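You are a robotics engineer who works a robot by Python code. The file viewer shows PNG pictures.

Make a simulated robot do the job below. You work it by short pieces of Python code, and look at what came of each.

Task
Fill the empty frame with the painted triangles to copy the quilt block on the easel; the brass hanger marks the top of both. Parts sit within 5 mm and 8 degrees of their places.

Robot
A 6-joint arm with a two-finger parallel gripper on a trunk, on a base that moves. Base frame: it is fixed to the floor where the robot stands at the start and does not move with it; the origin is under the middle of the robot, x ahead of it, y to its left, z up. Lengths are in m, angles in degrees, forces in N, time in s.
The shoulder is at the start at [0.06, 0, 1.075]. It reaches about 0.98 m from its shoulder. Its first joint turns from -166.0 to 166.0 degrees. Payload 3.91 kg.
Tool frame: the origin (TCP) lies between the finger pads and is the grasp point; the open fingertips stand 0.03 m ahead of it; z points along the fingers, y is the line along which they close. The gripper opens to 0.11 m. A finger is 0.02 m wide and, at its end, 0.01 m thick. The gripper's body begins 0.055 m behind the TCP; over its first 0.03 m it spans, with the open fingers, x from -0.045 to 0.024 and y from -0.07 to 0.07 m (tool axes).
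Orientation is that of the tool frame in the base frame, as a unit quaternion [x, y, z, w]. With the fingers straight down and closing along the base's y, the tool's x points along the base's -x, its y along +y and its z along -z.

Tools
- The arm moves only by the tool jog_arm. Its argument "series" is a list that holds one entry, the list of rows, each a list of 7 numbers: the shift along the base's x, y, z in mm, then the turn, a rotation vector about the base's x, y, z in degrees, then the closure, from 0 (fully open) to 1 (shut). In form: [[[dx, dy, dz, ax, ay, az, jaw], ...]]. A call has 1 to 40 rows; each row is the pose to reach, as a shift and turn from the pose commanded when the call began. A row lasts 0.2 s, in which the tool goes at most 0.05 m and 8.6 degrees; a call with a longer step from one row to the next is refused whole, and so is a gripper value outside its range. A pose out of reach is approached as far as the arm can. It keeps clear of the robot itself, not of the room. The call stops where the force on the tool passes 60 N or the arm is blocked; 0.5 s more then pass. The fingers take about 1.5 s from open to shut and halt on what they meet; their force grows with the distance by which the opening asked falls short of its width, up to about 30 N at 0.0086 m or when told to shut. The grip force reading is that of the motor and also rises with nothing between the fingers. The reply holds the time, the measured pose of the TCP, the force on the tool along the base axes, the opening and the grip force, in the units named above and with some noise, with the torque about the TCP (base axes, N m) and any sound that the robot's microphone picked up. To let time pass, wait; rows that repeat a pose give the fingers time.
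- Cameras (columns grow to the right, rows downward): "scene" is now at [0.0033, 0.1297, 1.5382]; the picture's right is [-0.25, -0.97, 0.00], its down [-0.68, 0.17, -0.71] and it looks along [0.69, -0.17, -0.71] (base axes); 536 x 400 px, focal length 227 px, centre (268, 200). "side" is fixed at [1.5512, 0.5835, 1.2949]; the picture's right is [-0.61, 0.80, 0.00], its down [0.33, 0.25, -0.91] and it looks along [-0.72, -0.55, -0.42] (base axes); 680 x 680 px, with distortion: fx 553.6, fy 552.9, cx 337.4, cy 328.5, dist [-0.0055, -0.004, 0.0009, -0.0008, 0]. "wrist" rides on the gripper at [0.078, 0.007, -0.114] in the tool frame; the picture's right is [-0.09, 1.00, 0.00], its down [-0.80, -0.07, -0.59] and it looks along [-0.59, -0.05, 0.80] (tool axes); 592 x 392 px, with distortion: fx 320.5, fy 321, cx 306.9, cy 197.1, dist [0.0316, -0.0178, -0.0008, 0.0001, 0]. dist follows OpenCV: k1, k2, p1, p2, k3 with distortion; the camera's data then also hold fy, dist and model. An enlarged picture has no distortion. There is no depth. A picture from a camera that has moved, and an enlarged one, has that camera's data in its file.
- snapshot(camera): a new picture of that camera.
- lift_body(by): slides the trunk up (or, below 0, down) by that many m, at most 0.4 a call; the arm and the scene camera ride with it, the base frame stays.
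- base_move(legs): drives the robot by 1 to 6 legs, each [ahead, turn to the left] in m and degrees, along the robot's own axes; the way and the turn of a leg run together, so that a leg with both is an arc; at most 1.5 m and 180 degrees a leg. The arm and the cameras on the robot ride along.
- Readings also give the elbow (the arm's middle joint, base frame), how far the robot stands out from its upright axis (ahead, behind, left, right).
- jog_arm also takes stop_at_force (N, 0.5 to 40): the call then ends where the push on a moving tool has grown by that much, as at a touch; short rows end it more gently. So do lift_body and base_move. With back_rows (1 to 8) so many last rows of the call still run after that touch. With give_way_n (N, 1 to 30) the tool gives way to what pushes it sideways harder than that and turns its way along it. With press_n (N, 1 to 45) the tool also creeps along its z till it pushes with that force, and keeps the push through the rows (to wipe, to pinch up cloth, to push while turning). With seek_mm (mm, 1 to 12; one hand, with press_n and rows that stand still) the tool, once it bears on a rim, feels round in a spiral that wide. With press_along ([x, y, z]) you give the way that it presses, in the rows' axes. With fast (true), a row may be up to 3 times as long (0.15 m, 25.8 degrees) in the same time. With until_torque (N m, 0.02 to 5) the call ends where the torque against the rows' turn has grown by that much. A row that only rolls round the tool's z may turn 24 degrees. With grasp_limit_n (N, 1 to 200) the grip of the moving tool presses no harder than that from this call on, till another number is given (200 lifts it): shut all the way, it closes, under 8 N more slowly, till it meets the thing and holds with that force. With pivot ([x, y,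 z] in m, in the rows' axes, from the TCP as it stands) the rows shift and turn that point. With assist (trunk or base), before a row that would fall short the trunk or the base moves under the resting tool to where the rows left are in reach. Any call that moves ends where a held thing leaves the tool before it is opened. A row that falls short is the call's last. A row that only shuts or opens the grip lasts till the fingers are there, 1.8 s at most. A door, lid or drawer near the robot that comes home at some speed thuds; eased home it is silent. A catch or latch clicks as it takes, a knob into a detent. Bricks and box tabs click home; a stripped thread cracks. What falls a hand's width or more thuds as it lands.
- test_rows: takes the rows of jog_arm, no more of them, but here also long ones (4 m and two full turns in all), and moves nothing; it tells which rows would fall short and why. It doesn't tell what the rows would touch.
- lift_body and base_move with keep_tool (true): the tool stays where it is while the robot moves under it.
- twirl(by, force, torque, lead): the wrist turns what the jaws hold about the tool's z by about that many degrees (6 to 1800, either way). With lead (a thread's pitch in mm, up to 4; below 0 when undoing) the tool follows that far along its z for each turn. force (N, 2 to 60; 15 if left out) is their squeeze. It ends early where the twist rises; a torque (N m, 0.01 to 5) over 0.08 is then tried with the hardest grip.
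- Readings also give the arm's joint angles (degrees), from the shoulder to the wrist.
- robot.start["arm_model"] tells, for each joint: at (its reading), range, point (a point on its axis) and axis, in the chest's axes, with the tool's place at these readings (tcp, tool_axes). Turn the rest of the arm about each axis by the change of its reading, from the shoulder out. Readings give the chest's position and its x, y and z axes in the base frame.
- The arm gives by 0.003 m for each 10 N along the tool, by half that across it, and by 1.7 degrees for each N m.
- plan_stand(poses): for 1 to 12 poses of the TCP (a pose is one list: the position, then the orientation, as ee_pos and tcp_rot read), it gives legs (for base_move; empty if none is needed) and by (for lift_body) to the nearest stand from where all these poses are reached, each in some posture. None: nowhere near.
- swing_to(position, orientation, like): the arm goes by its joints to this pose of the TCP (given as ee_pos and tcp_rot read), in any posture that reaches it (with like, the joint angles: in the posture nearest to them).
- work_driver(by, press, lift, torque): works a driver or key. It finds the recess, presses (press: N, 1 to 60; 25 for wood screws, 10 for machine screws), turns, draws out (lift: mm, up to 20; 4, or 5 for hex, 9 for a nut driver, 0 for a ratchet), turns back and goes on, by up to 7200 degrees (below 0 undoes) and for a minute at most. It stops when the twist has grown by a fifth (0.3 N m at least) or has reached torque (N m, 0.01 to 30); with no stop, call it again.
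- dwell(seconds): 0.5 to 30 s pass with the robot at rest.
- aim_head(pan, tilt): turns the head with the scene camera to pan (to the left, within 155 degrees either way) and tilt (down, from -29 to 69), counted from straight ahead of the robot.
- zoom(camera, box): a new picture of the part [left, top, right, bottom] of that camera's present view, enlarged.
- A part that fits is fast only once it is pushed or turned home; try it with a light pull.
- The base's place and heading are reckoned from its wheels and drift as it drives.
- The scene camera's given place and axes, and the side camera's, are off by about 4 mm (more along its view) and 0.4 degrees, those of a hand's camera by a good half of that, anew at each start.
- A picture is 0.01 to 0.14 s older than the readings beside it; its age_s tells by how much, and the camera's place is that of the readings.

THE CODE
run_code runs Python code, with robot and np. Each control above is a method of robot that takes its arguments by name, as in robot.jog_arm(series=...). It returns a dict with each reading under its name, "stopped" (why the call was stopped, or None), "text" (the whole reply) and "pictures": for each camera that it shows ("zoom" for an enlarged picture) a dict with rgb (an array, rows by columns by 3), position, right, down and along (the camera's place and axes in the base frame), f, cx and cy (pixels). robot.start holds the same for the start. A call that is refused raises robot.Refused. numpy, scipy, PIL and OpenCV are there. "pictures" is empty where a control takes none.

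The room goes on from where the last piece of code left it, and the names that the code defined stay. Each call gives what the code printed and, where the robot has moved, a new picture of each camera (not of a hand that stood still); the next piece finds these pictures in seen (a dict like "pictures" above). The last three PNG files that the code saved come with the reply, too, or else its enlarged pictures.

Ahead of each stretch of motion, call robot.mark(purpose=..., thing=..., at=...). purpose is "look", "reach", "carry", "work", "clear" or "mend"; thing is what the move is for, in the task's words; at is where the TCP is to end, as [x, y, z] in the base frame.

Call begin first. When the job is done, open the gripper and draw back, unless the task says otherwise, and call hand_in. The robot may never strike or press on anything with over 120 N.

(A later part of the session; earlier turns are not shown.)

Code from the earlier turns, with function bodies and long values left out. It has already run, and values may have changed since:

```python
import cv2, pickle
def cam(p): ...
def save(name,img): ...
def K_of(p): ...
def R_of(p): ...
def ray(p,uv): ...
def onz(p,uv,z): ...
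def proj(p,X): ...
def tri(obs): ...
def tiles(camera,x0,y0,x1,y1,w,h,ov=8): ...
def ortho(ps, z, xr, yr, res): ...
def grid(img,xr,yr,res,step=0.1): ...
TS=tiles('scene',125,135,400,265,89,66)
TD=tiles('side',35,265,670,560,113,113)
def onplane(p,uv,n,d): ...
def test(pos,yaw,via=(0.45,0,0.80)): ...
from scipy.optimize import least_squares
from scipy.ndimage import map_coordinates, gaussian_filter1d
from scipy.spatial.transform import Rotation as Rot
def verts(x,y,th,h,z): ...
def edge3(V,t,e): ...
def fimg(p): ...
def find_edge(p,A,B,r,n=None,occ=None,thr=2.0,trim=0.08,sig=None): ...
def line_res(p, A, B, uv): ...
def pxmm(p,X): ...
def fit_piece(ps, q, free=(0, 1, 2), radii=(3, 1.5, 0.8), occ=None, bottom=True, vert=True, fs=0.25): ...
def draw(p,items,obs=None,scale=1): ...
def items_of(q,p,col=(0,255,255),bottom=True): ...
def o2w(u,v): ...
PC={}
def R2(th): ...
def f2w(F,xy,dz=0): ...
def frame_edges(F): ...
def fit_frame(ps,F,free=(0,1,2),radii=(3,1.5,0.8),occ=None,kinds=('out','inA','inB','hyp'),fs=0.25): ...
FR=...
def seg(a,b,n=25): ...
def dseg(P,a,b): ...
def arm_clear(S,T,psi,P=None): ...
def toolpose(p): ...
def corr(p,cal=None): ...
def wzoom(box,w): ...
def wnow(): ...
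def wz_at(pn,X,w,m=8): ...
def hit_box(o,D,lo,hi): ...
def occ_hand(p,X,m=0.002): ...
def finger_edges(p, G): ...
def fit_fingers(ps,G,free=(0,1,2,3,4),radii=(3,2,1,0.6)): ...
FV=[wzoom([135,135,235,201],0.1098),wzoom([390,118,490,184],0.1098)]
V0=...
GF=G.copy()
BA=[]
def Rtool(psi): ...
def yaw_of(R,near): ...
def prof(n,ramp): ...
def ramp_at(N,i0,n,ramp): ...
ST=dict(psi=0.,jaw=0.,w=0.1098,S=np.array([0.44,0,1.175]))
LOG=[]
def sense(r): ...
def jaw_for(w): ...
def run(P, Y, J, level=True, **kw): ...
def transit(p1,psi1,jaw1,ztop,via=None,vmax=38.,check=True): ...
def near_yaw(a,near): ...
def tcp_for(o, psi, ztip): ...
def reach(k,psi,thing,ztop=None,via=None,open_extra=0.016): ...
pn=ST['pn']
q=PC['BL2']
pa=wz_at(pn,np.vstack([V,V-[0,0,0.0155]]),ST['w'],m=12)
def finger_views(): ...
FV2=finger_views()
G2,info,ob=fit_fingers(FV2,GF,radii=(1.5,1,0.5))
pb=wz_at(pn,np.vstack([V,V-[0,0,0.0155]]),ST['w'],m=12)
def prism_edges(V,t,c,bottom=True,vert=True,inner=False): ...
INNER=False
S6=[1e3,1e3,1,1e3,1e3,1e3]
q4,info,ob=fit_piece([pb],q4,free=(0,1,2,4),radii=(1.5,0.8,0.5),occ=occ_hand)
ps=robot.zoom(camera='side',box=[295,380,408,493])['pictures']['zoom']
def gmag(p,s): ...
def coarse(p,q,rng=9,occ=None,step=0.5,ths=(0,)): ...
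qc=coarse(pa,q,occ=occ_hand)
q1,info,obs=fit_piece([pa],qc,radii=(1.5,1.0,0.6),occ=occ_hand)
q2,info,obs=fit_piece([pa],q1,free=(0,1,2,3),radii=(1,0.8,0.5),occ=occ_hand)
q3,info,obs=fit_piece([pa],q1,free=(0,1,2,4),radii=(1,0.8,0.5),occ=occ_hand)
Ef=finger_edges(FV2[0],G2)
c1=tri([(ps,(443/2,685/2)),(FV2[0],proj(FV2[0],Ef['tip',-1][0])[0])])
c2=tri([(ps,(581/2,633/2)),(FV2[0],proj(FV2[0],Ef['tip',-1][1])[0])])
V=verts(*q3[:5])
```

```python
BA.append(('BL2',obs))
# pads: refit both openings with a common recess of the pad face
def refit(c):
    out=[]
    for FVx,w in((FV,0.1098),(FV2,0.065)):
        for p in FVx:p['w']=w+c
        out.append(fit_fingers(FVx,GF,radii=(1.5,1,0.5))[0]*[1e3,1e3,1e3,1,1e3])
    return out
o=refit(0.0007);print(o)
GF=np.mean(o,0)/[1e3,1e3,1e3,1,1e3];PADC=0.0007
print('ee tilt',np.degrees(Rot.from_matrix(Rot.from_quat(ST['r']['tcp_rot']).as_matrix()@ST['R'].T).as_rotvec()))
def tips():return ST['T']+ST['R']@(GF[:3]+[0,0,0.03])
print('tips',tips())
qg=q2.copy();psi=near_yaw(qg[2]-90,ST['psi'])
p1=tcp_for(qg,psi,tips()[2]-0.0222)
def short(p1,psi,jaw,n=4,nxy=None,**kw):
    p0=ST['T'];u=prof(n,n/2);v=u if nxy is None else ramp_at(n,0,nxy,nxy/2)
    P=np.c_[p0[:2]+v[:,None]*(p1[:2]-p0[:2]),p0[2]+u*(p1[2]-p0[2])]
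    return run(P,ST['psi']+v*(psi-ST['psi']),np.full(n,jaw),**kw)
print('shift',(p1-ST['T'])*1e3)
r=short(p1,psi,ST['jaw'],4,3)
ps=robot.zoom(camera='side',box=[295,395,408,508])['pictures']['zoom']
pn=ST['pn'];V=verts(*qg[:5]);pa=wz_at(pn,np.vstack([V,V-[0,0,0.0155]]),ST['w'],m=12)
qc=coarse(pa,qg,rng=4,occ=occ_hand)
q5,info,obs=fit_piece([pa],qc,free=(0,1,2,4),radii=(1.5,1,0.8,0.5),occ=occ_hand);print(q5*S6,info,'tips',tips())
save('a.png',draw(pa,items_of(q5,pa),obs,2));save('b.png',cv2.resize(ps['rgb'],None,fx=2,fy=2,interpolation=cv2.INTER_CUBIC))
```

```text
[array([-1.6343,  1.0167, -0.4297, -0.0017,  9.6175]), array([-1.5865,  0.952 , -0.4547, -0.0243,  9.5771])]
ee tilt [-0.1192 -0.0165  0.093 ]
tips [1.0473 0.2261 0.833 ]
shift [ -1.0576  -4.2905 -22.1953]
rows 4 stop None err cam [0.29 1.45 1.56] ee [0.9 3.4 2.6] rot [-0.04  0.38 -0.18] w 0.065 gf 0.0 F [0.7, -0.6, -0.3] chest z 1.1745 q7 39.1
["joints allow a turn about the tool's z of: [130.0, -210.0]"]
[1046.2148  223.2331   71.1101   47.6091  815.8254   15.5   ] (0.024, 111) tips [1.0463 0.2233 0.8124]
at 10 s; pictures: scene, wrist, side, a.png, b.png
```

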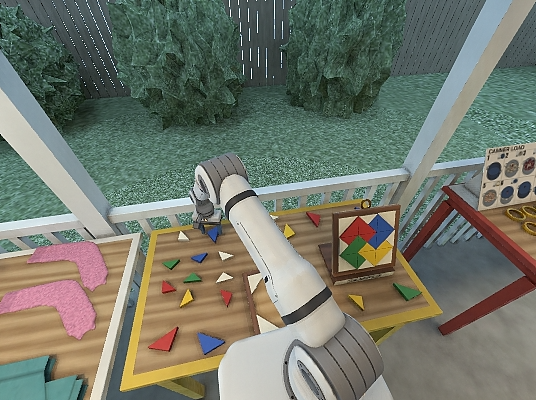

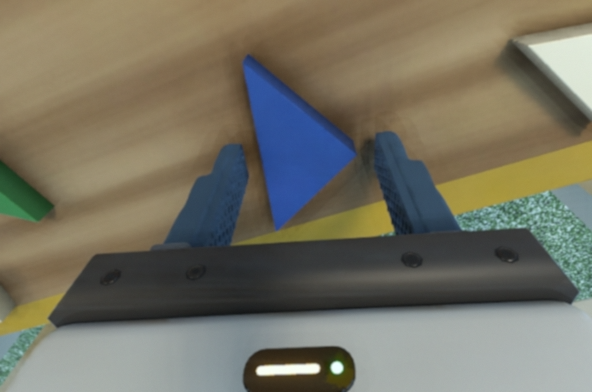

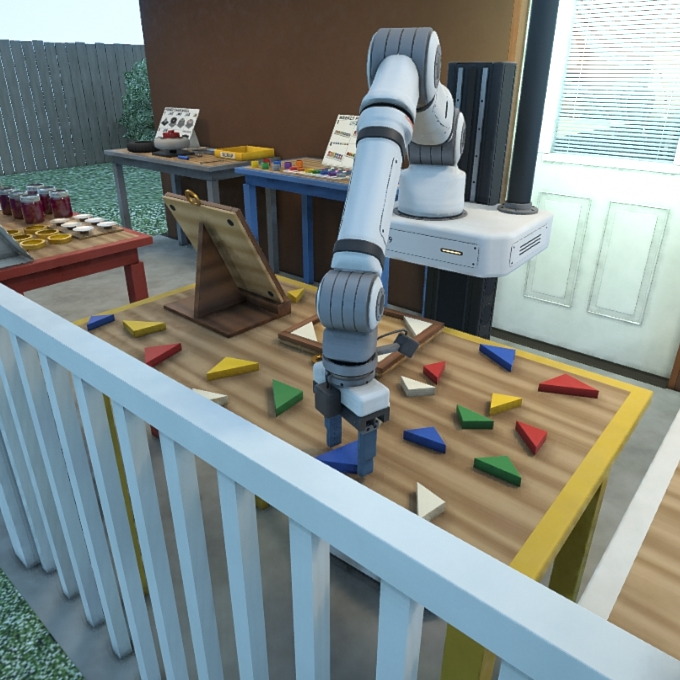

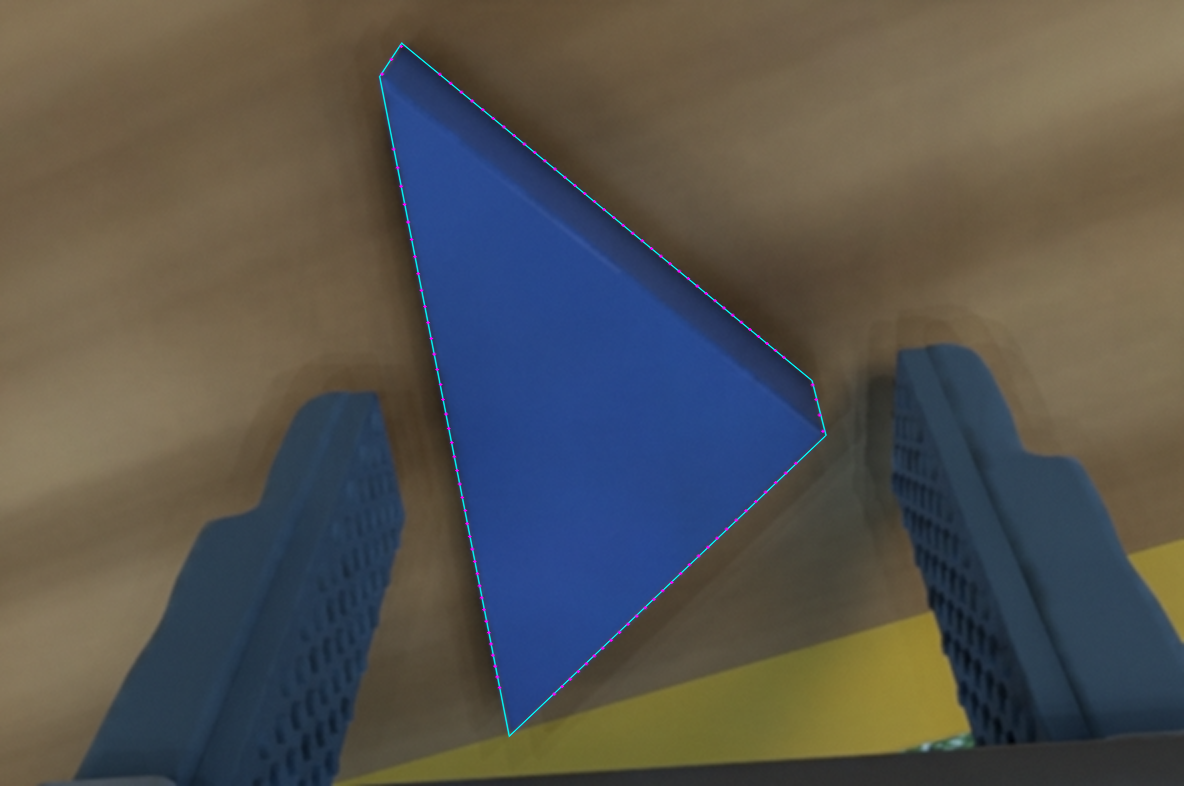

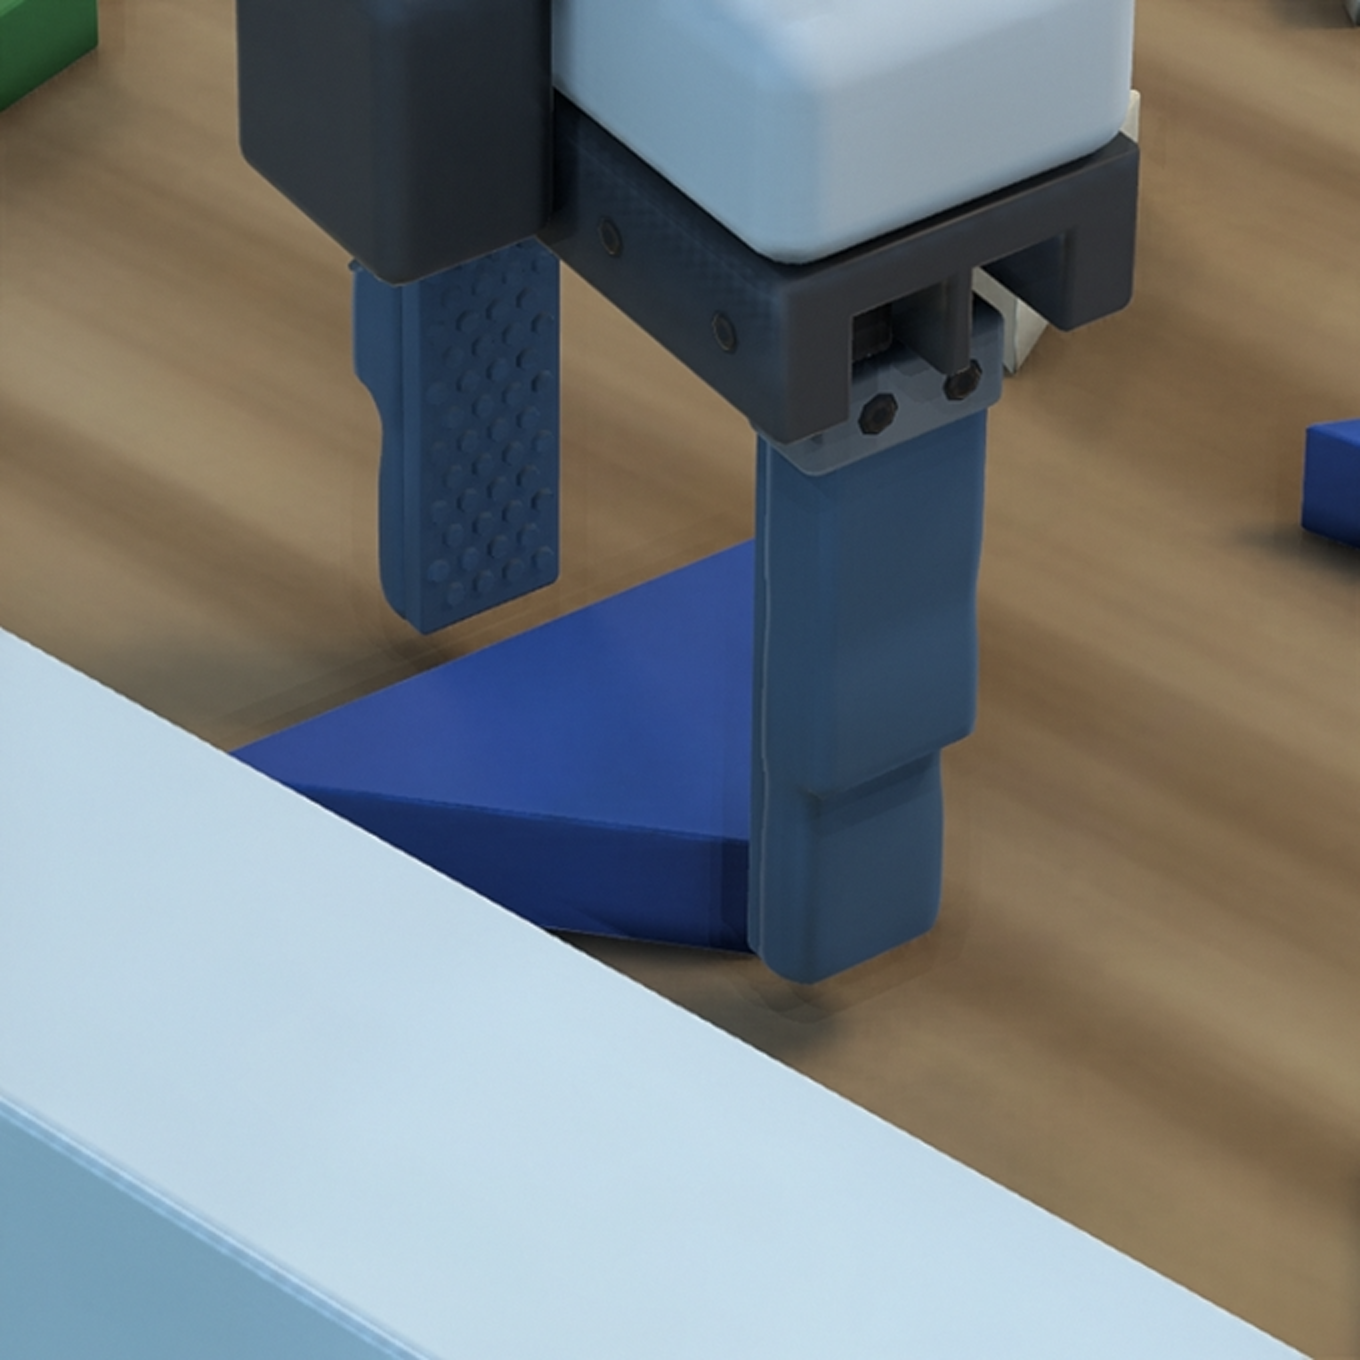

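```python
def side_depth(ps,pa,q,w,occf=None):
    # joint fit in wrist and side pictures: triangle free in size and height, side camera free in place
    pa['w']=w+PADC
    x=np.zeros(9)
    for rr in (4,2.5,1.5,0.8,0.6):
        def model(x):
            qq=q+x[:6]*[1e-3,1e-3,1,1e-3,1e-3,1e-3];p2=dict(ps);p2['position']=ps['position']+x[6:9]*1e-3;return qq,p2
        qq,p2=model(x);V=verts(*qq[:5]);O=[]
        for e in prism_edges(V,qq[5],pa['position']):O.append(('w',e,find_edge(pa,*edge3(V,qq[5],e),max(2,min(rr,1)*pxmm(pa,V[0])),occ=occ_hand,thr=4)))
        def occs(p,X):
            pp=dict(pa);pp['position']=p['position'];o=occ_hand(pp,X,0.004)
            return o|occf(p,X) if occf else o
        for e in prism_edges(V,qq[5],p2['position']):O.append(('s',e,find_edge(p2,*edge3(V,qq[5],e),max(2,rr*pxmm(p2,V[0])),occ=occs,thr=5)))
        E=finger_edges(pa,GF);s=-1 if (pa['R'][:,1]@(ps['position']-pa['T']))>0 else 1
        FE={'tip':E['tip',s],'a':(E['tip',s][1],E['tip',s][1]+[0,0,0.02])}
        for e,(A,B) in FE.items():O.append(('f',e,find_edge(p2,A,B,max(2,rr*pxmm(p2,A)),thr=5,trim=0.15)))
        O=[o for o in O if len(o[2])]
        def f(x):
            qq,p2=model(x);V=verts(*qq[:5])
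            return np.concatenate([line_res(pa if k=='w' else p2,*(FE[e] if k=='f' else edge3(V,qq[5],e)),uv) for k,e,uv in O]+[x[6:9]*0.05,x[5:6]*0.05])
        x=least_squares(f,x,loss='cauchy',f_scale=max(0.15,rr/4)).x
    qq,p2=model(x);p2['F']=fimg(ps)
    return qq,x[6:9],draw(p2,items_of(qq,p2)+[v+((0,255,0),) for v in FE.values()],[(p2,e,uv) for k,e,uv in O if k!='w'],2),np.median(np.abs(f(x)))
def railocc(p,X):
    uv=proj(p,X);return uv[:,1]>315+uv[:,0]*0.578-12
qq,dp,im,m=side_depth(ps,pa,q5,ST['w'],railocc);print(qq*S6,dp,m,'depth',(qq[4]-tips()[2])*1e3)
save('b.png',im)
X=np.array([1.0464,0.1907,0.8336]);print(proj(ps,X+np.array([-1.06,-4.29,-22.2])*1e-3)-proj(ps,X),proj(ps,X+np.array([-1.06,-4.29,-21.2])*1e-3)-proj(ps,X))
```

```text
[1043.2691  224.4635   71.1155   45.5315  821.6968   15.4304] [-70.7704 -48.9259 -60.4028] 0.024327529504914513 depth 9.310123059806386
[[-11.273   69.0153]] [[-11.2946  65.5499]]
at 10 s; pictures: b.png
```

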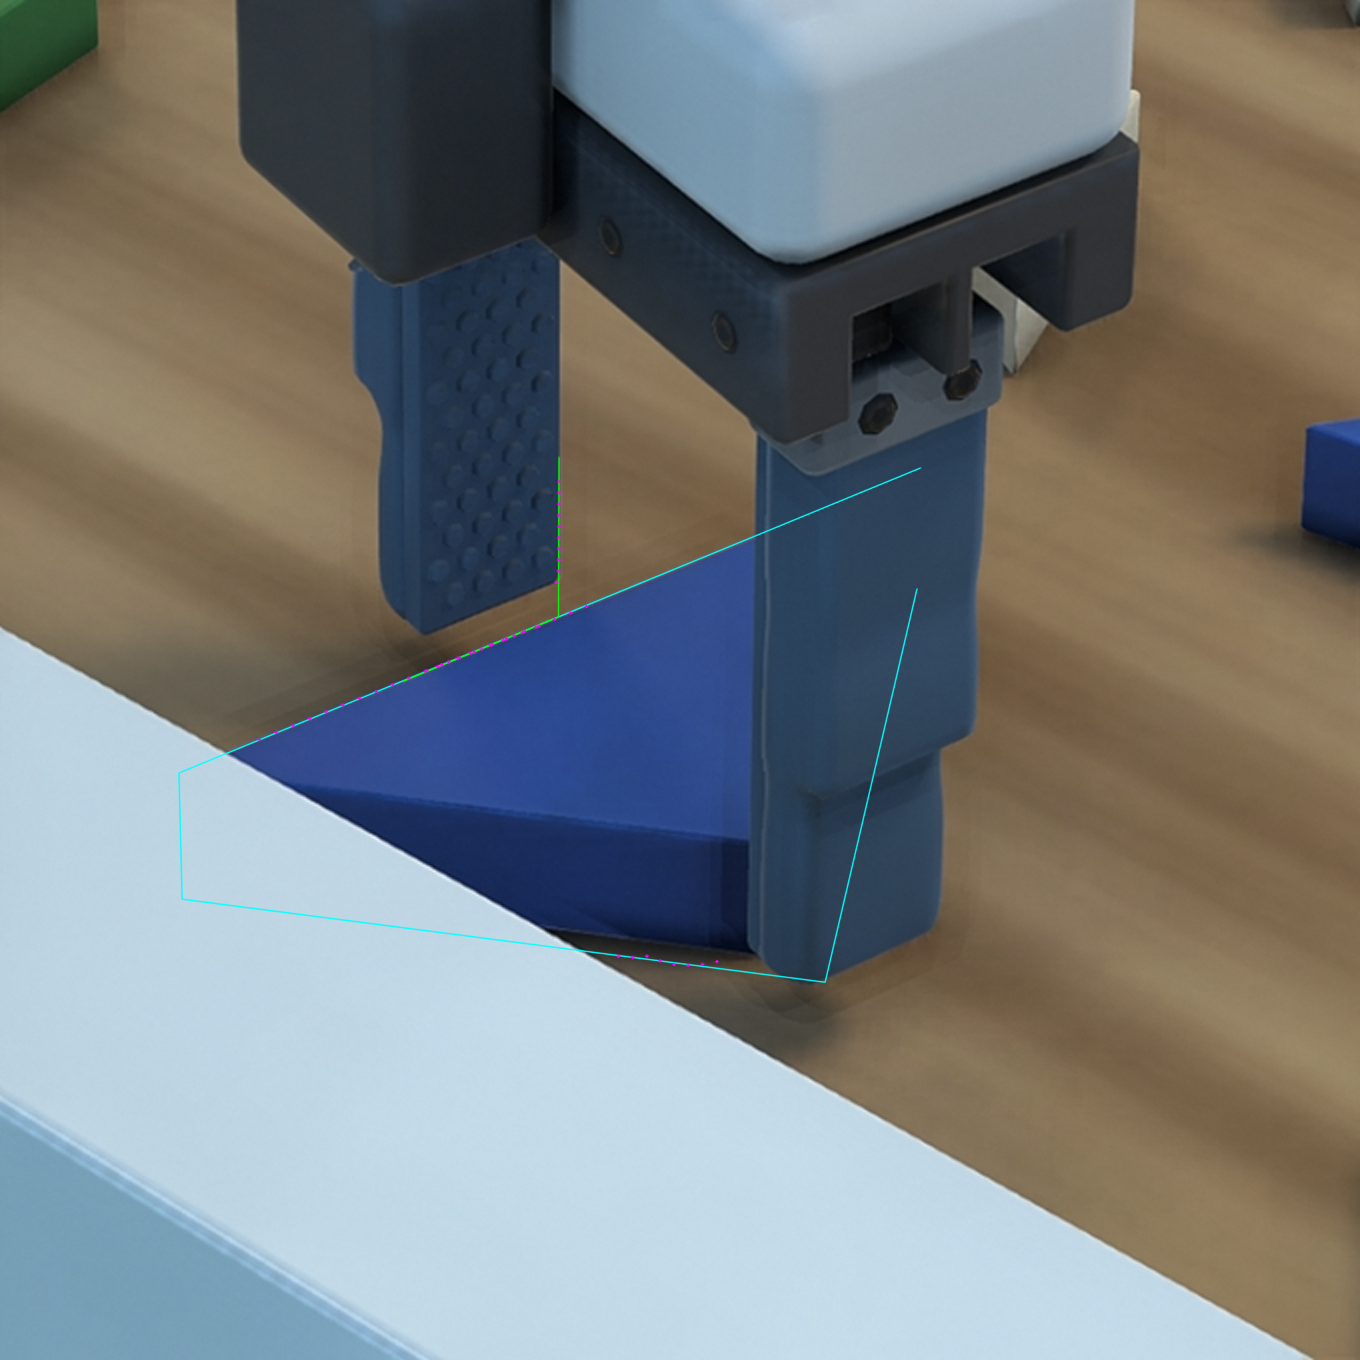

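```python
HL,HS,TH=0.0476,0.0331,0.0157
for k in PC:PC[k][3]=HL if k[1]=='L' else HS;PC[k][5]=TH
def run(P,Y,J,e=None,**kw):
    T=ST['T'];rows=[];e=np.zeros(3) if e is None else np.radians(e)
    for i,(p,y,j) in enumerate(zip(P,Y,J)):
        rv=(Rot.from_euler('z',y-ST['psi'],degrees=True)*Rot.from_rotvec(e*min(1,(i+1)/2))).as_rotvec(degrees=True)
        if abs(y-ST['psi'])>170:rv=np.array([0,0,y-ST['psi']])
        rows.append([round(float(v),3) for v in np.r_[(p-T)*1000,rv]]+[round(float(j),4)])
    r=robot.jog_arm(series=[rows],**kw);ST['psi']=float(Y[-1]);ST['jaw']=float(J[-1]);sense(r)
    tl=np.degrees(Rot.from_matrix(ST['R']@Rtool(Y[-1]).T).as_rotvec())
    LOG.append((np.array(P[-1]),Y[-1],ST['T'].copy(),np.array(r['ee_pos']),tl,np.array(rows[-1])))
    print('rows',len(rows),'t',r['clock'],'stop',r['stopped'],'err cam',np.round((ST['T']-P[-1])*1e3,2),'ee-cam',np.round((np.array(r['ee_pos'])-ST['T'])*1e3,1),'rot',np.round(tl,2),'w',r['gripper_width'],'gf',r['grasp_force'],'F',r['force'],'chest z',r['chest position'][2],'q7',r['joint angles'][-1])
    extra=[l for l in r['text'].split('\n') if l.split(':')[0] not in('clock','ee_pos','tcp_rot','force','ft_torque','gripper_width','grasp_force','joint angles','elbow','trunk travel left (down, up)','robot x, y, heading','stands out','chest position','chest axes','head pan, tilt',"joints allow a turn about the tool's z of")]
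    if extra:print(extra)
    return r
p1=ST['T']+[0,0,-0.001]
r=run([p1,p1,p1],[ST['psi']]*3,[jaw_for(0.057),jaw_for(0.057),1.0],e=[-0.08,-0.2,0],grasp_limit_n=8)
ps=robot.zoom(camera='side',box=[295,395,408,508])['pictures']['zoom']
def held_fit(q0,rng=4):
    pn=ST['pn'];V=verts(*q0[:5]);pa=wz_at(pn,np.vstack([V,V-[0,0,TH]]),ST['w'],m=10)
    qc=coarse(pa,q0,rng=rng,occ=occ_hand)
    q,info,obs=fit_piece([pa],qc,free=(0,1,2,4),radii=(1.5,1,0.8,0.5),occ=occ_hand)
    d=Rtool(ST['psi']).T@(np.r_[q[:2],q[4]]-tips());print('piece',q*S6,info,'in hand (tool x,y,z)',np.round(d*1e3,2),'ang',round((q[2]-ST['psi']-90+90)%180-90,2))
    return q,pa,obs
q6,pa,obs=held_fit(q5*[1,1,1,0,1,0]+[0,0,0,HL,0,TH])
save('a.png',draw(pa,items_of(q6,pa),obs,2));save('b.png',ps['rgb'])
```

```text
rows 3 t 12.2 stop None err cam [0.68 1.23 0.06] ee-cam [-0.4  0.3 -0.5] rot [-0.19 -0.09  0.09] w 0.0481 gf 7.9 F [0.2, -0.2, 0.7] chest z 1.1745 q7 39.6
piece [1047.1358  224.5278   71.2136   47.6     816.561    15.7   ] (0.019, 94) in hand (tool x,y,z) [ 0.08  0.   -5.1 ] ang 0.14
at 12 s; pictures: scene, wrist, side, a.png, b.png
```

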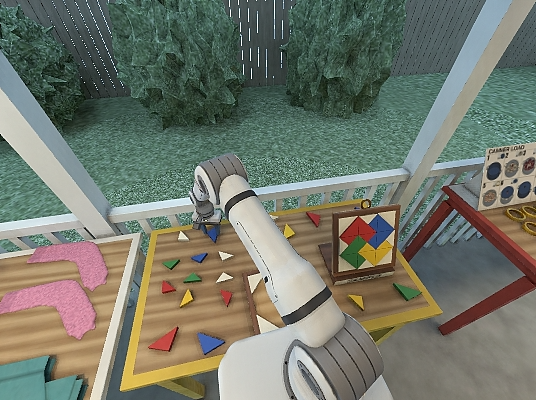

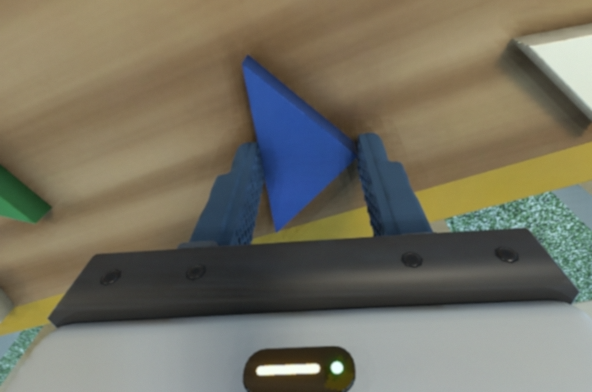

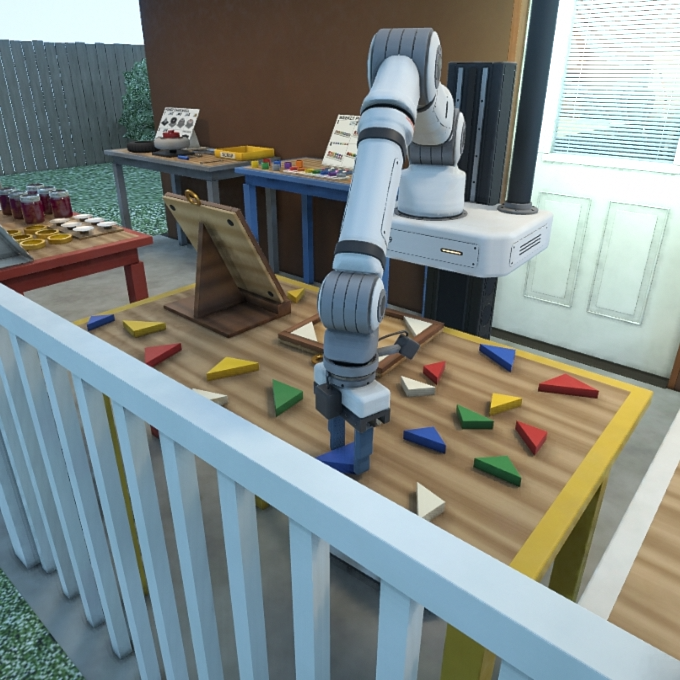

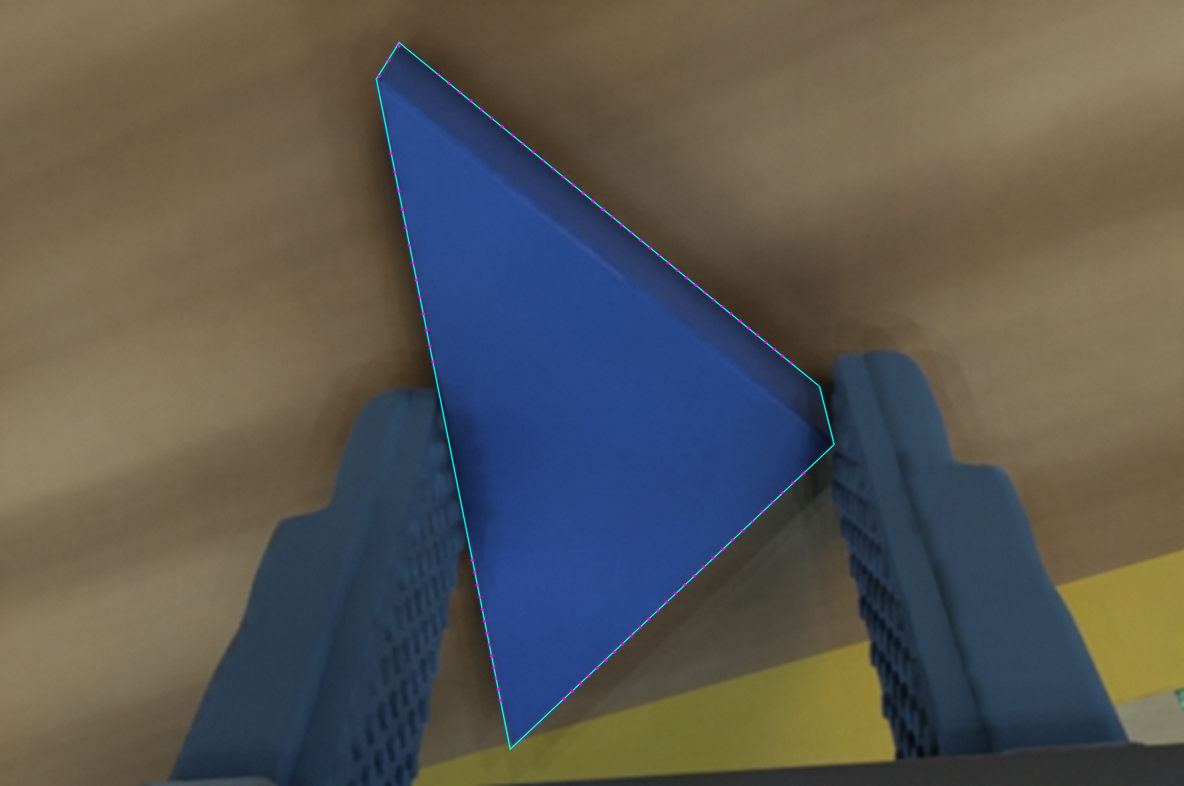

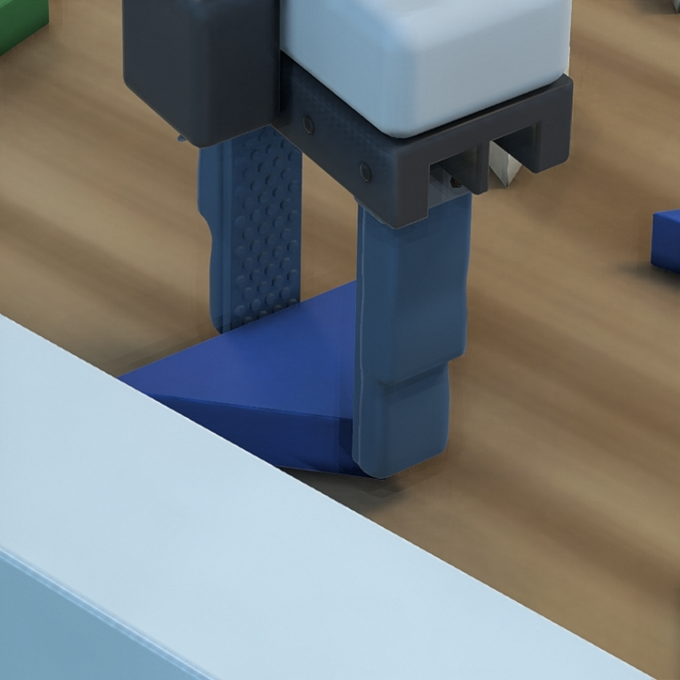

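```python
SL={}
for i,(c,c2) in enumerate((('red','blue'),('blue','yellow'),('yellow','green'),('green','red'))):
    R=R2(-90*i);nm='TRBL'[i]
    for key,o,th,h,col in(('corner',(52.5,52.5),225,'L',c),('white',(87.5,0),180,'S','white'),('small',(70,-17.5),90,'S',c2),('edge',(52.5,17.5),135,'L',c),('mid',(17.5,0),180,'S',c)):
        SL[key+nm]=dict(o=R@np.array(o)*1e-3,th=th-90*i,sz=h,col=col)
print({k:(v['col'],np.round(v['o']*1e3,1).tolist(),v['th']) for k,v in SL.items()})
HELD={}
def note_held(q):
    HELD['d']=Rtool(ST['psi']).T@(np.r_[q[:2],q[4]]-tips());HELD['a']=q[2]-ST['psi'];HELD['h']=q[3]
def held_q():
    X=tips()+Rtool(ST['psi'])@HELD['d'];return np.array([X[0],X[1],ST['psi']+HELD['a'],HELD['h'],X[2],TH])
def tcp_for_piece(xy,psi,ztop):
    return np.r_[xy,ztop]-Rtool(psi)@(GF[:3]+[0,0,0.03]+HELD['d'])
def carry(slot,psi,thing,off=(0,0),via=None,ztop=0.895):
    s=SL[slot];xy=f2w(FR,s['o']+np.array(off)*1e-3)[0,:2];psi=near_yaw(s['th']+FR[2]-HELD['a'],psi)
    ztp=FR[3]-0.010+TH
    P,Y,J=transit(tcp_for_piece(xy,psi,ztp+0.007+TH),psi,1.0,ztop,via)
    P=np.vstack([P,P[-1]]);Y=np.r_[Y,Y[-1]];J=np.ones(len(Y))
    robot.mark(purpose='carry',thing=thing,at=[round(float(v),4) for v in tcp_for_piece(xy,psi,ztp+0.003)])
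    return run(P,Y,J)
note_held(q6)
r=carry('cornerR',46,'large blue triangle')
```

```text
{'cornerT': ('red', [52.5, 52.5], 225), 'whiteT': ('white', [87.5, 0.0], 180), 'smallT': ('blue', [70.0, -17.5], 90), 'edgeT': ('red', [52.5, 17.5], 135), 'midT': ('red', [17.5, 0.0], 180), 'cornerR': ('blue', [52.5, -52.5], 135), 'whiteR': ('white', [0.0, -87.5], 90), 'smallR': ('yellow', [-17.5, -70.0], 0), 'edgeR': ('blue', [17.5, -52.5], 45), 'midR': ('blue', [0.0, -17.5], 90), 'cornerB': ('yellow', [-52.5, -52.5], 45), 'whiteB': ('white', [-87.5, -0.0], 0), 'smallB': ('green', [-70.0, 17.5], -90), 'edgeB': ('yellow', [-52.5, -17.5], -45), 'midB': ('yellow', [-17.5, -0.0], 0), 'cornerL': ('green', [-52.5, 52.5], -45), 'whiteL': ('white', [-0.0, 87.5], -90), 'smallL': ('red', [17.5, 70.0], -180), 'edgeL': ('green', [-17.5, 52.5], -135), 'midL': ('green', [-0.0, 17.5], -90)}
path 17 {'d': 0.326, 'fore': 0.125, 'wrist': 0.108, 'hand': 0.08} dmax 0.657 q7 [-55.  39.] step 0.037
rows 18 t 16.0 stop None err cam [-1.03 -2.31 -1.55] ee-cam [ 0.1  1.1 -0. ] rot [ 0.23  0.3  -0.05] w 0.048 gf 7.2 F [-0.5, -0.3, -0.7] chest z 1.1745 q7 -51.7
at 16 s; pictures: scene, wrist, side
```

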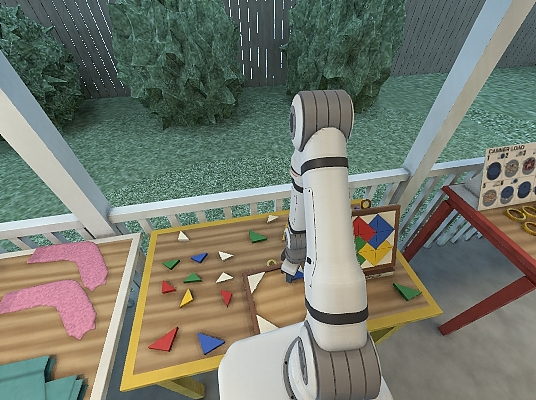

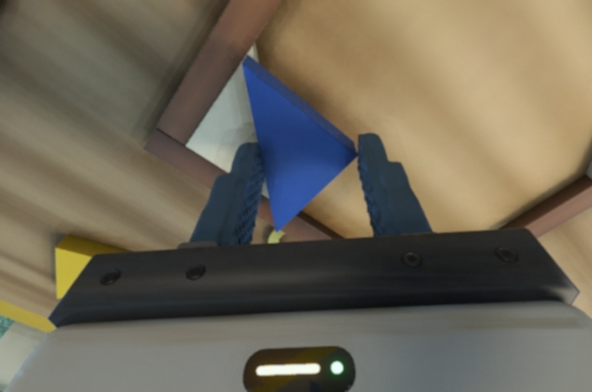

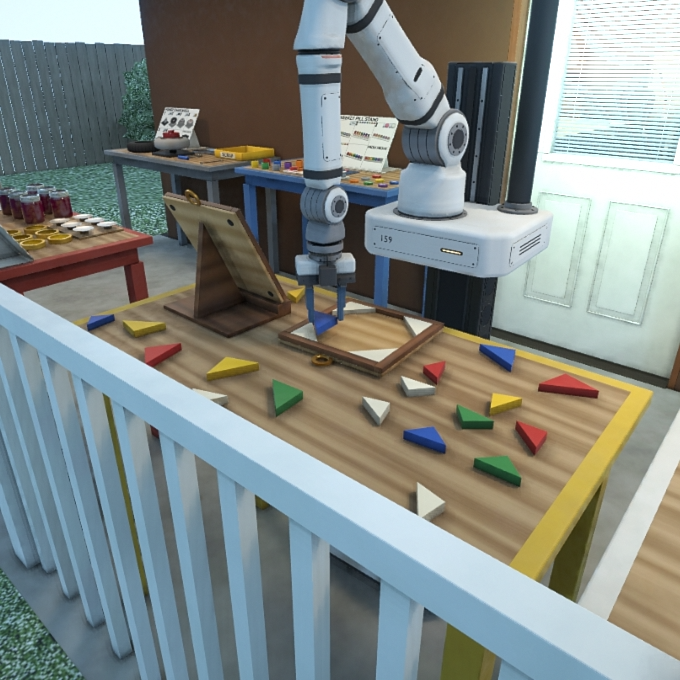

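```python
def R_of(p):
    R=np.array([p['right'],p['down'],p['along']],float)
    return 1.5*R-0.5*R@R.T@R
def pverts(q):
    V=verts(*q[:5]);B=V-[0,0,q[5]]
    if len(q)>6:
        o=np.r_[q[:2],q[4]];R=Rot.from_rotvec(np.radians([q[6],q[7],0])).as_matrix();V=(V-o)@R.T+o;B=(B-o)@R.T+o
    return V,B
def poly_hit(c,X,V,z0,z1,m):
    # is the segment c..X cut by the upright prism over polygon V (counter-clockwise), grown by m
    D=X-c;lo=np.zeros(len(X));hi=np.full(len(X),1.0)
    pl=[(np.array([0,0,1.]),z1+m),(np.array([0,0,-1.]),-z0+m)]
    for i in range(len(V)):
        a,b=V[i],V[(i+1)%len(V)];n=np.array([b[1]-a[1],a[0]-b[0],0]);n/=np.linalg.norm(n);pl.append((n,n[:2]@a[:2]+m))
    for n,d in pl:
        den=D@n;den=np.where(np.abs(den)<1e-12,1e-12,den);t=(d-c@n)/den
        hi=np.where(den>0,np.minimum(hi,t),hi);lo=np.where(den<0,np.maximum(lo,t),lo)
    return lo<hi
def frame_solids(F):
    a,b,L,d=F[4:8];S=[]
    for i in range(4):
        R=R2(90*i)
        S.append(f2w(F,np.array([(a,-b),(b,-b),(b,b),(a,b)])@R.T));S.append(f2w(F,np.array([(a,a-L),(a,a),(a-L,a)])@R.T))
    return S
def hand_occ(T,R,w,c,X,m=0.0015):
    o=(c-T)@R-GF[:3];D=(X-c)@R;w=w/2;h=np.zeros(len(X),bool)
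    for s in(1,-1):
        for th,z0,z1 in((0.010,-0.0,0.03),(0.018,-0.06,0.005)):
            y=sorted([s*(w-m*0.6),s*(w+th+m)]);h|=hit_box(o,D,[-0.01-m,y[0],z0],[0.01+m,y[1],z1+m])
    return h|hit_box(o,D,[-0.05,-0.075,-0.09],[0.0275,0.075,-0.053])|(hit_box(o,D,[-0.05,-0.05,-0.6],[0.05,0.05,-0.09]) if np.linalg.norm(o)>0.25 else False)
def edge_search(p,X,A,B,Xin,r,thr):
    # edge points near X; Xin shows which side is the thing's own face (None: any polarity)
    a,b=proj(p,[A,B]);t=(b-a)/np.linalg.norm(b-a);nn=np.array([-t[1],t[0]]);uv=proj(p,X);F=fimg(p);H,W=F.shape[:2]
    if Xin is not None and (proj(p,Xin)[0]-a)@nn>0:nn=-nn
    m=r+7;uv=uv[(uv[:,0]>m)&(uv[:,0]<W-m)&(uv[:,1]>m)&(uv[:,1]<H-m)]
    if len(uv)==0:return uv
    k=np.arange(-r-4,r+3.01,0.5);w=np.arange(-3,3.1,1.)
    G=uv[:,None,None,:]+k[None,:,None,None]*nn+w[None,None,:,None]*t-0.5
    pr=np.stack([map_coordinates(F[...,c],[G[...,1],G[...,0]],order=1,mode='nearest').mean(2) for c in range(3)],-1)
    dp=gaussian_filter1d(pr,1.2,axis=1,order=1)*2;g=np.linalg.norm(dp,axis=2)
    if Xin is not None:
        df=pr-pr[:,:3].mean(1,keepdims=True);g=np.where((df*dp).sum(2)>0,g,0)
    out=[];wt=np.exp(-0.5*(k/r)**2)
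    for j in range(len(uv)):
        gj=g[j];pk=np.where((gj[1:-1]>=gj[:-2])&(gj[1:-1]>gj[2:])&(gj[1:-1]>thr)&(gj[:-2]>0)&(gj[2:]>0)&(np.abs(k[1:-1])<=r))[0]+1
        if len(pk)==0:continue
        i=pk[np.argmax(np.sqrt(gj[pk])*wt[pk])]
        d=0.5*(gj[i-1]-gj[i+1])/(gj[i-1]-2*gj[i]+gj[i+1]-1e-9)
        out.append(uv[j]+(k[i]+0.5*d)*nn)
    return np.array(out).reshape(-1,2)
class View:
    def __init__(s,pics,sig,piv,hand=False):
        s.pics=[dict(p) for p in pics];s.sig=np.array(sig,float);s.piv=np.array(piv,float);s.x=np.zeros(6);s.hand=hand
        p=pics[0];s.c0=np.array(p['position']);s.R0=R_of(p);s.x0=np.zeros(6)
        if hand:s.T0,s.Rt0,s.w=p['T'],p['R'],p['w']
        for p in s.pics:fimg(p)
    def pose(s,x=None):
        x=s.x if x is None else x;Q=Rot.from_rotvec(np.radians(x[3:])).as_matrix()
        return s.piv+Q@(s.c0-s.piv)+x[:3]*1e-3,s.R0@Q.T,Q
    def apply(s):
        c,R,Q=s.pose()
        for p in s.pics:p['position']=c;p['right'],p['down'],p['along']=R
        s.c=c
        if s.hand:s.T=s.piv+Q@(s.T0-s.piv)+s.x[:3]*1e-3;s.Rt=Q@s.Rt0
FK_=list(frame_edges(FR).keys())
def all_edges(F,Q):
    E=frame_edges(F);out=[np.array(E[k][:2]) for k in FK_]
    for q in Q:
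        V,B=pverts(q)
        for i in range(3):out+=[np.array([V[i],V[(i+1)%3]]),np.array([B[i],B[(i+1)%3]]),np.array([V[i],B[i]])]
    return np.array(out)
FKINDS=('inA','inB','hyp','out','inM')
def gather(views,F,Q,rr,held,thr=4,use_frame=True,rmin=2.0):
    Ed=all_edges(F,Q);FE=frame_edges(F);hv=[v for v in views if v.hand];O=[];nf=len(FK_);sol=frame_solids(F);PV=[pverts(q) for q in Q]
    for v in views:v.apply()
    for vi,v in enumerate(views):
        c=v.c;cand=[]
        if use_frame:
          for ei,k in enumerate(FK_):
            if k[0] not in FKINDS:continue
            A,B=Ed[ei];R=R2(90*k[1]);a,b,L=F[4:7]
            xin={'out':(a,0),'inM':(b,0),'inA':(a-L/3,a-L/3),'inB':(a-L/3,-a+L/3),'hyp':(a,a)}[k[0]]
            Xin=f2w(F,R@np.array(xin))[0]
            if k[0] in('out','inM'):
                n=np.cross(B-A,[0,0,1]);n/=np.linalg.norm(n);n*=-np.sign(n@(Xin-A));w=c-(A+B)/2
                if n@w/np.linalg.norm(w)>-0.02:continue      # only clean outline edges of the dark rim
            cand.append((ei,-1,Xin))
        for j,(V,Bv) in enumerate(PV):
            vis=[]
            for i in range(3):
                a,b=V[i],V[(i+1)%3];n=np.array([b[1]-a[1],a[0]-b[0],0]);n/=np.linalg.norm(n);w=c-(a+b)/2;vis.append(n@w/np.linalg.norm(w))
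            for i in range(3):
                base=nf+9*j+3*i;free=held is not None and j in held
                if vis[i]<=0 or (not free and vis[i]>0.12) or vis[i]>0.45:cand.append((base,j,V.mean(0)))
                if free and vis[i]>0:cand.append((base+1,j,V.mean(0)))
                if free and vis[i]*vis[i-1]<0 and max(vis[i],vis[i-1])>0.15:cand.append((base+2,j,(V.mean(0)+Bv.mean(0))/2))
        for ei,j,Xin in cand:
            A,B=Ed[ei];ax=v.pics[0]['along']
            if min((A-c)@ax,(B-c)@ax)<0.02:continue
            L=np.linalg.norm(B-A);mg=min(0.003/L,0.25);X=A+np.linspace(mg,1-mg,max(3,int(L/0.002)))[:,None]*(B-A);ok=np.ones(len(X),bool)
            for h in hv[-1:] if not v.hand else [v]:ok&=~hand_occ(h.T,h.Rt,h.w,c,X,0.0015 if v.hand else 0.003)
            for jj,(V,Bv) in enumerate(PV):
                if jj==j:continue
                if (held is not None and jj in held) or j<0 or (ei-nf)%3:ok&=~poly_hit(c,X,V,Bv[:,2].mean(),V[:,2].mean(),0.0008+(rr*1e-3 if held is not None and jj in held else 0))
                elif V[:,2].mean()>A[2]+0.002:ok&=~poly_hit(c,X,V,Bv[:,2].mean(),V[:,2].mean(),0.0008)
            if j>=0 and min(A[2],B[2])<F[3]+0.001:
                for s_ in sol:ok&=~poly_hit(c,X,s_,F[3]-0.02,F[3],0.0005)
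            X=X[ok]
            if not len(X):continue
            for p in v.pics:
                if not len(X):break
                uv0=proj(p,X);H,W=p['rgb'].shape[:2];r=max(rmin,rr*pxmm(p,(A+B)/2));ins=(uv0>r+7).all(1)&(uv0[:,0]<W-r-7)&(uv0[:,1]<H-r-7)
                if not ins.any():continue
                uv=edge_search(p,X[ins],A,B,Xin,r,thr);X=X[~ins]
                if len(uv):O.append((vi,ei,p,uv,j))
    return O
def joint(views,F,Q,qsig,radii=(2,1,0.6,0.4),held=None,fsig=None,use_frame=True,sd=0.25,verbose=True):
    # qsig: per piece, prior widths (mm, deg) of its parameters, 0 = fixed
    F=np.array(F,float);Q=[np.array(q,float) for q in Q];Q0=[q.copy() for q in Q];F0=F.copy();fsig=np.zeros(8) if fsig is None else np.array(fsig,float)
    us=np.array([1e-3,1e-3,1,1e-3,1e-3,1e-3,1,1]);uf=np.array([1e-3,1e-3,1]+[1e-3]*5)
    sig=np.concatenate([v.sig for v in views]+[fsig]+[np.array(s,float) for s in qsig]);fr=sig>0;nv=6*len(views)
    x=np.concatenate([v.x for v in views]+[np.zeros(8)]+[np.zeros(len(q)) for q in Q]);x0=x*0;x0[:nv]=np.concatenate([v.x0 for v in views])
    def unpack(x):
        o=nv+8;QQ=[]
        for q in Q0:QQ.append(q+x[o:o+len(q)]*us[:len(q)]);o+=len(q)
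        return F0+x[nv:nv+8]*uf,QQ
    for rr in radii:
        O=gather(views,F,Q,rr,held,use_frame=use_frame)
        vi=np.concatenate([np.full(len(o[3]),o[0]) for o in O]);ei=np.concatenate([np.full(len(o[3]),o[1]) for o in O]);oj=np.concatenate([np.full(len(o[3]),o[4]) for o in O])
        d=np.vstack([np.c_[(o[3]-[o[2]['cx'],o[2]['cy']])/o[2]['f'],np.ones(len(o[3]))] for o in O]);d/=np.linalg.norm(d,axis=1,keepdims=True)
        Ec=all_edges(F,Q);key={}
        def res(x):
            FF,QQ=unpack(x);Ed=Ec.copy();nf=len(FK_)
            if fsig.any():Ed[:nf]=all_edges(FF,[])
            for j,q in enumerate(QQ):
                if not np.array_equal(q,Q[j]):
                    V,B=pverts(q);V2=V[[1,2,0]];B2=B[[1,2,0]];Ed[nf+9*j:nf+9*j+9]=np.stack([np.stack([V,V2],1),np.stack([B,B2],1),np.stack([V,B],1)],1).reshape(9,2,3)
            out=np.zeros(len(vi))
            for k,v in enumerate(views):
                c,R,_=v.pose(x[6*k:6*k+6]);s=vi==k;A=Ed[:,0]-c;B=Ed[:,1]-c;n=np.cross(A,B);n*=(np.linalg.norm(A+B,axis=1)/2/np.linalg.norm(n,axis=1))[:,None]
                out[s]=((n@R.T)[ei[s]]*d[s]).sum(1)*1000
            return out
        fs=max(0.15,rr/3)
        for it in range(6):
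            r0=res(x);J=np.stack([(res(x+1e-3*np.eye(len(x))[i])-r0)/1e-3 for i in np.where(fr)[0]],1) if it%3==0 else J
            w=1/(1+(r0/fs)**2)/(sd*3)**2      # points along one edge share their error
            Hs=J.T@(J*w[:,None])+np.diag(1/sig[fr]**2);x[fr]-=np.linalg.solve(Hs,J.T@(w*r0)+(x-x0)[fr]/sig[fr]**2)
        for k,v in enumerate(views):v.x=x[6*k:6*k+6].copy();v.apply()
        F,Q=unpack(x)
    r0=res(x);se=np.zeros(len(x));se[fr]=np.sqrt(np.diag(np.linalg.inv(Hs)))
    if verbose:
        for k,v in enumerate(views):print(' view',k,'x',np.round(v.x,2),'n',int((vi==k).sum()),'med',np.round(np.median(np.abs(r0[vi==k])),3) if (vi==k).any() else None)
    return F,Q,dict(O=O,r=r0,vi=vi,ei=ei,oj=oj,se=se,nv=nv)
def show(v,F,Q,info,idx=None,cols=3,scale=1):
    Ed=all_edges(F,Q);used={o[1] for o in info['O'] if any(o[2] is p for p in v.pics)};ims=[]
    for p in (v.pics if idx is None else [v.pics[i] for i in idx]):
        ims.append(draw(p,[(Ed[e][0],Ed[e][1],(0,255,255)) for e in used],[(o[2],0,o[3]) for o in info['O']],scale))
    h=min(i.shape[0] for i in ims);w=min(i.shape[1] for i in ims);ims=[i[:h,:w] for i in ims]
    while len(ims)%cols and len(ims)>cols:ims.append(ims[0]*0)
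    return np.vstack([np.hstack(ims[i:i+cols]) for i in range(0,len(ims),cols)])
def wrist_tiles():
    return [wzoom([x,y,x+210,y+139],ST['w']) for y in(0,118) for x in(0,191,382)]
SBOX=[[272,285,385,398],[340,285,453,398]]
def side_tiles():return [robot.zoom(camera='side',box=b)['pictures']['zoom'] for b in SBOX]
# calibrate the still cameras and the frame's shape on the empty frame (pictures from the start)
FR[4:8]=[0.1055,0.1235,0.070,0.010];FC=np.r_[FR[:2],FR[3]]
near=lambda TT:[p for p in TT if (lambda uv:((uv>0)&(uv<p['rgb'].shape[1::-1])).all(1).any())(proj(p,f2w(FR,[(x,y) for x in(-.12,0,.12) for y in(-.12,0,.12)])))]
vs=View(near(TD),[6,6,6,.3,.3,.5],FC);vc=View(near(TS),[6,6,6,.3,.3,.5],FC);v0=View(V0[:2],[3,3,3,.3,.3,.5],FC)
vs.x[:2]=[-1.1,2.6];vc.x[:2]=[-1.1,3.8]
F1,_,info=joint([vs,vc,v0],FR,[],[],radii=(3,2,1.2,0.8,0.6),fsig=[0,0,0,0,0,1,1,0]);print(F1*[1e3,1e3,1,1e3,1e3,1e3,1e3,1e3])
for k in range(3):print({FK_[e]:round(float(np.median(info['r'][(info['vi']==k)&(info['ei']==e)])),2) for e in np.unique(info['ei'][info['vi']==k])})
WT=wrist_tiles();SD=side_tiles()
```

```text
view 0 x [3.71 5.95 2.61 0.14 0.01 0.21] n 753 med 0.053
 view 1 x [-0.21  3.64 -1.2   0.22 -0.07 -0.03] n 723 med 0.094
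 view 2 x [-0.52 -0.51  1.54  0.06  0.09  0.04] n 327 med 0.04
[698.2422   2.9931   1.3599 822.5    105.5    123.3814  69.5986  10.    ]
{('inA', 0): -0.04, ('inB', 0): -0.11, ('inM', 0): 0.36, ('hyp', 0): -0.02, ('inA', 1): -0.04, ('inB', 1): -0.06, ('inM', 1): 0.35, ('hyp', 1): -0.0, ('out', 2): -0.01, ('inA', 2): 0.09, ('inB', 2): -0.01, ('hyp', 2): -0.04, ('out', 3): -0.03, ('inA', 3): 0.07, ('inB', 3): 0.11, ('hyp', 3): 0.0}
{('out', 0): -0.11, ('inA', 0): 0.07, ('inB', 0): 0.1, ('hyp', 0): 0.06, ('inA', 1): -0.09, ('inB', 1): -0.07, ('inM', 1): 0.35, ('hyp', 1): 0.03, ('inA', 2): -0.11, ('inB', 2): -0.08, ('inM', 2): 0.5, ('hyp', 2): 0.05, ('out', 3): 0.11, ('inA', 3): -0.05, ('inB', 3): -0.12, ('hyp', 3): -0.01}
{('out', 0): 0.04, ('inA', 0): -0.03, ('inB', 0): -0.0, ('hyp', 0): -0.1, ('out', 1): 0.04, ('inB', 1): -0.0, ('inA', 3): -0.03, ('hyp', 3): -0.02}
at 16 s; pictures: 126_zoom.png, 127_zoom.png, 128_zoom.png
```

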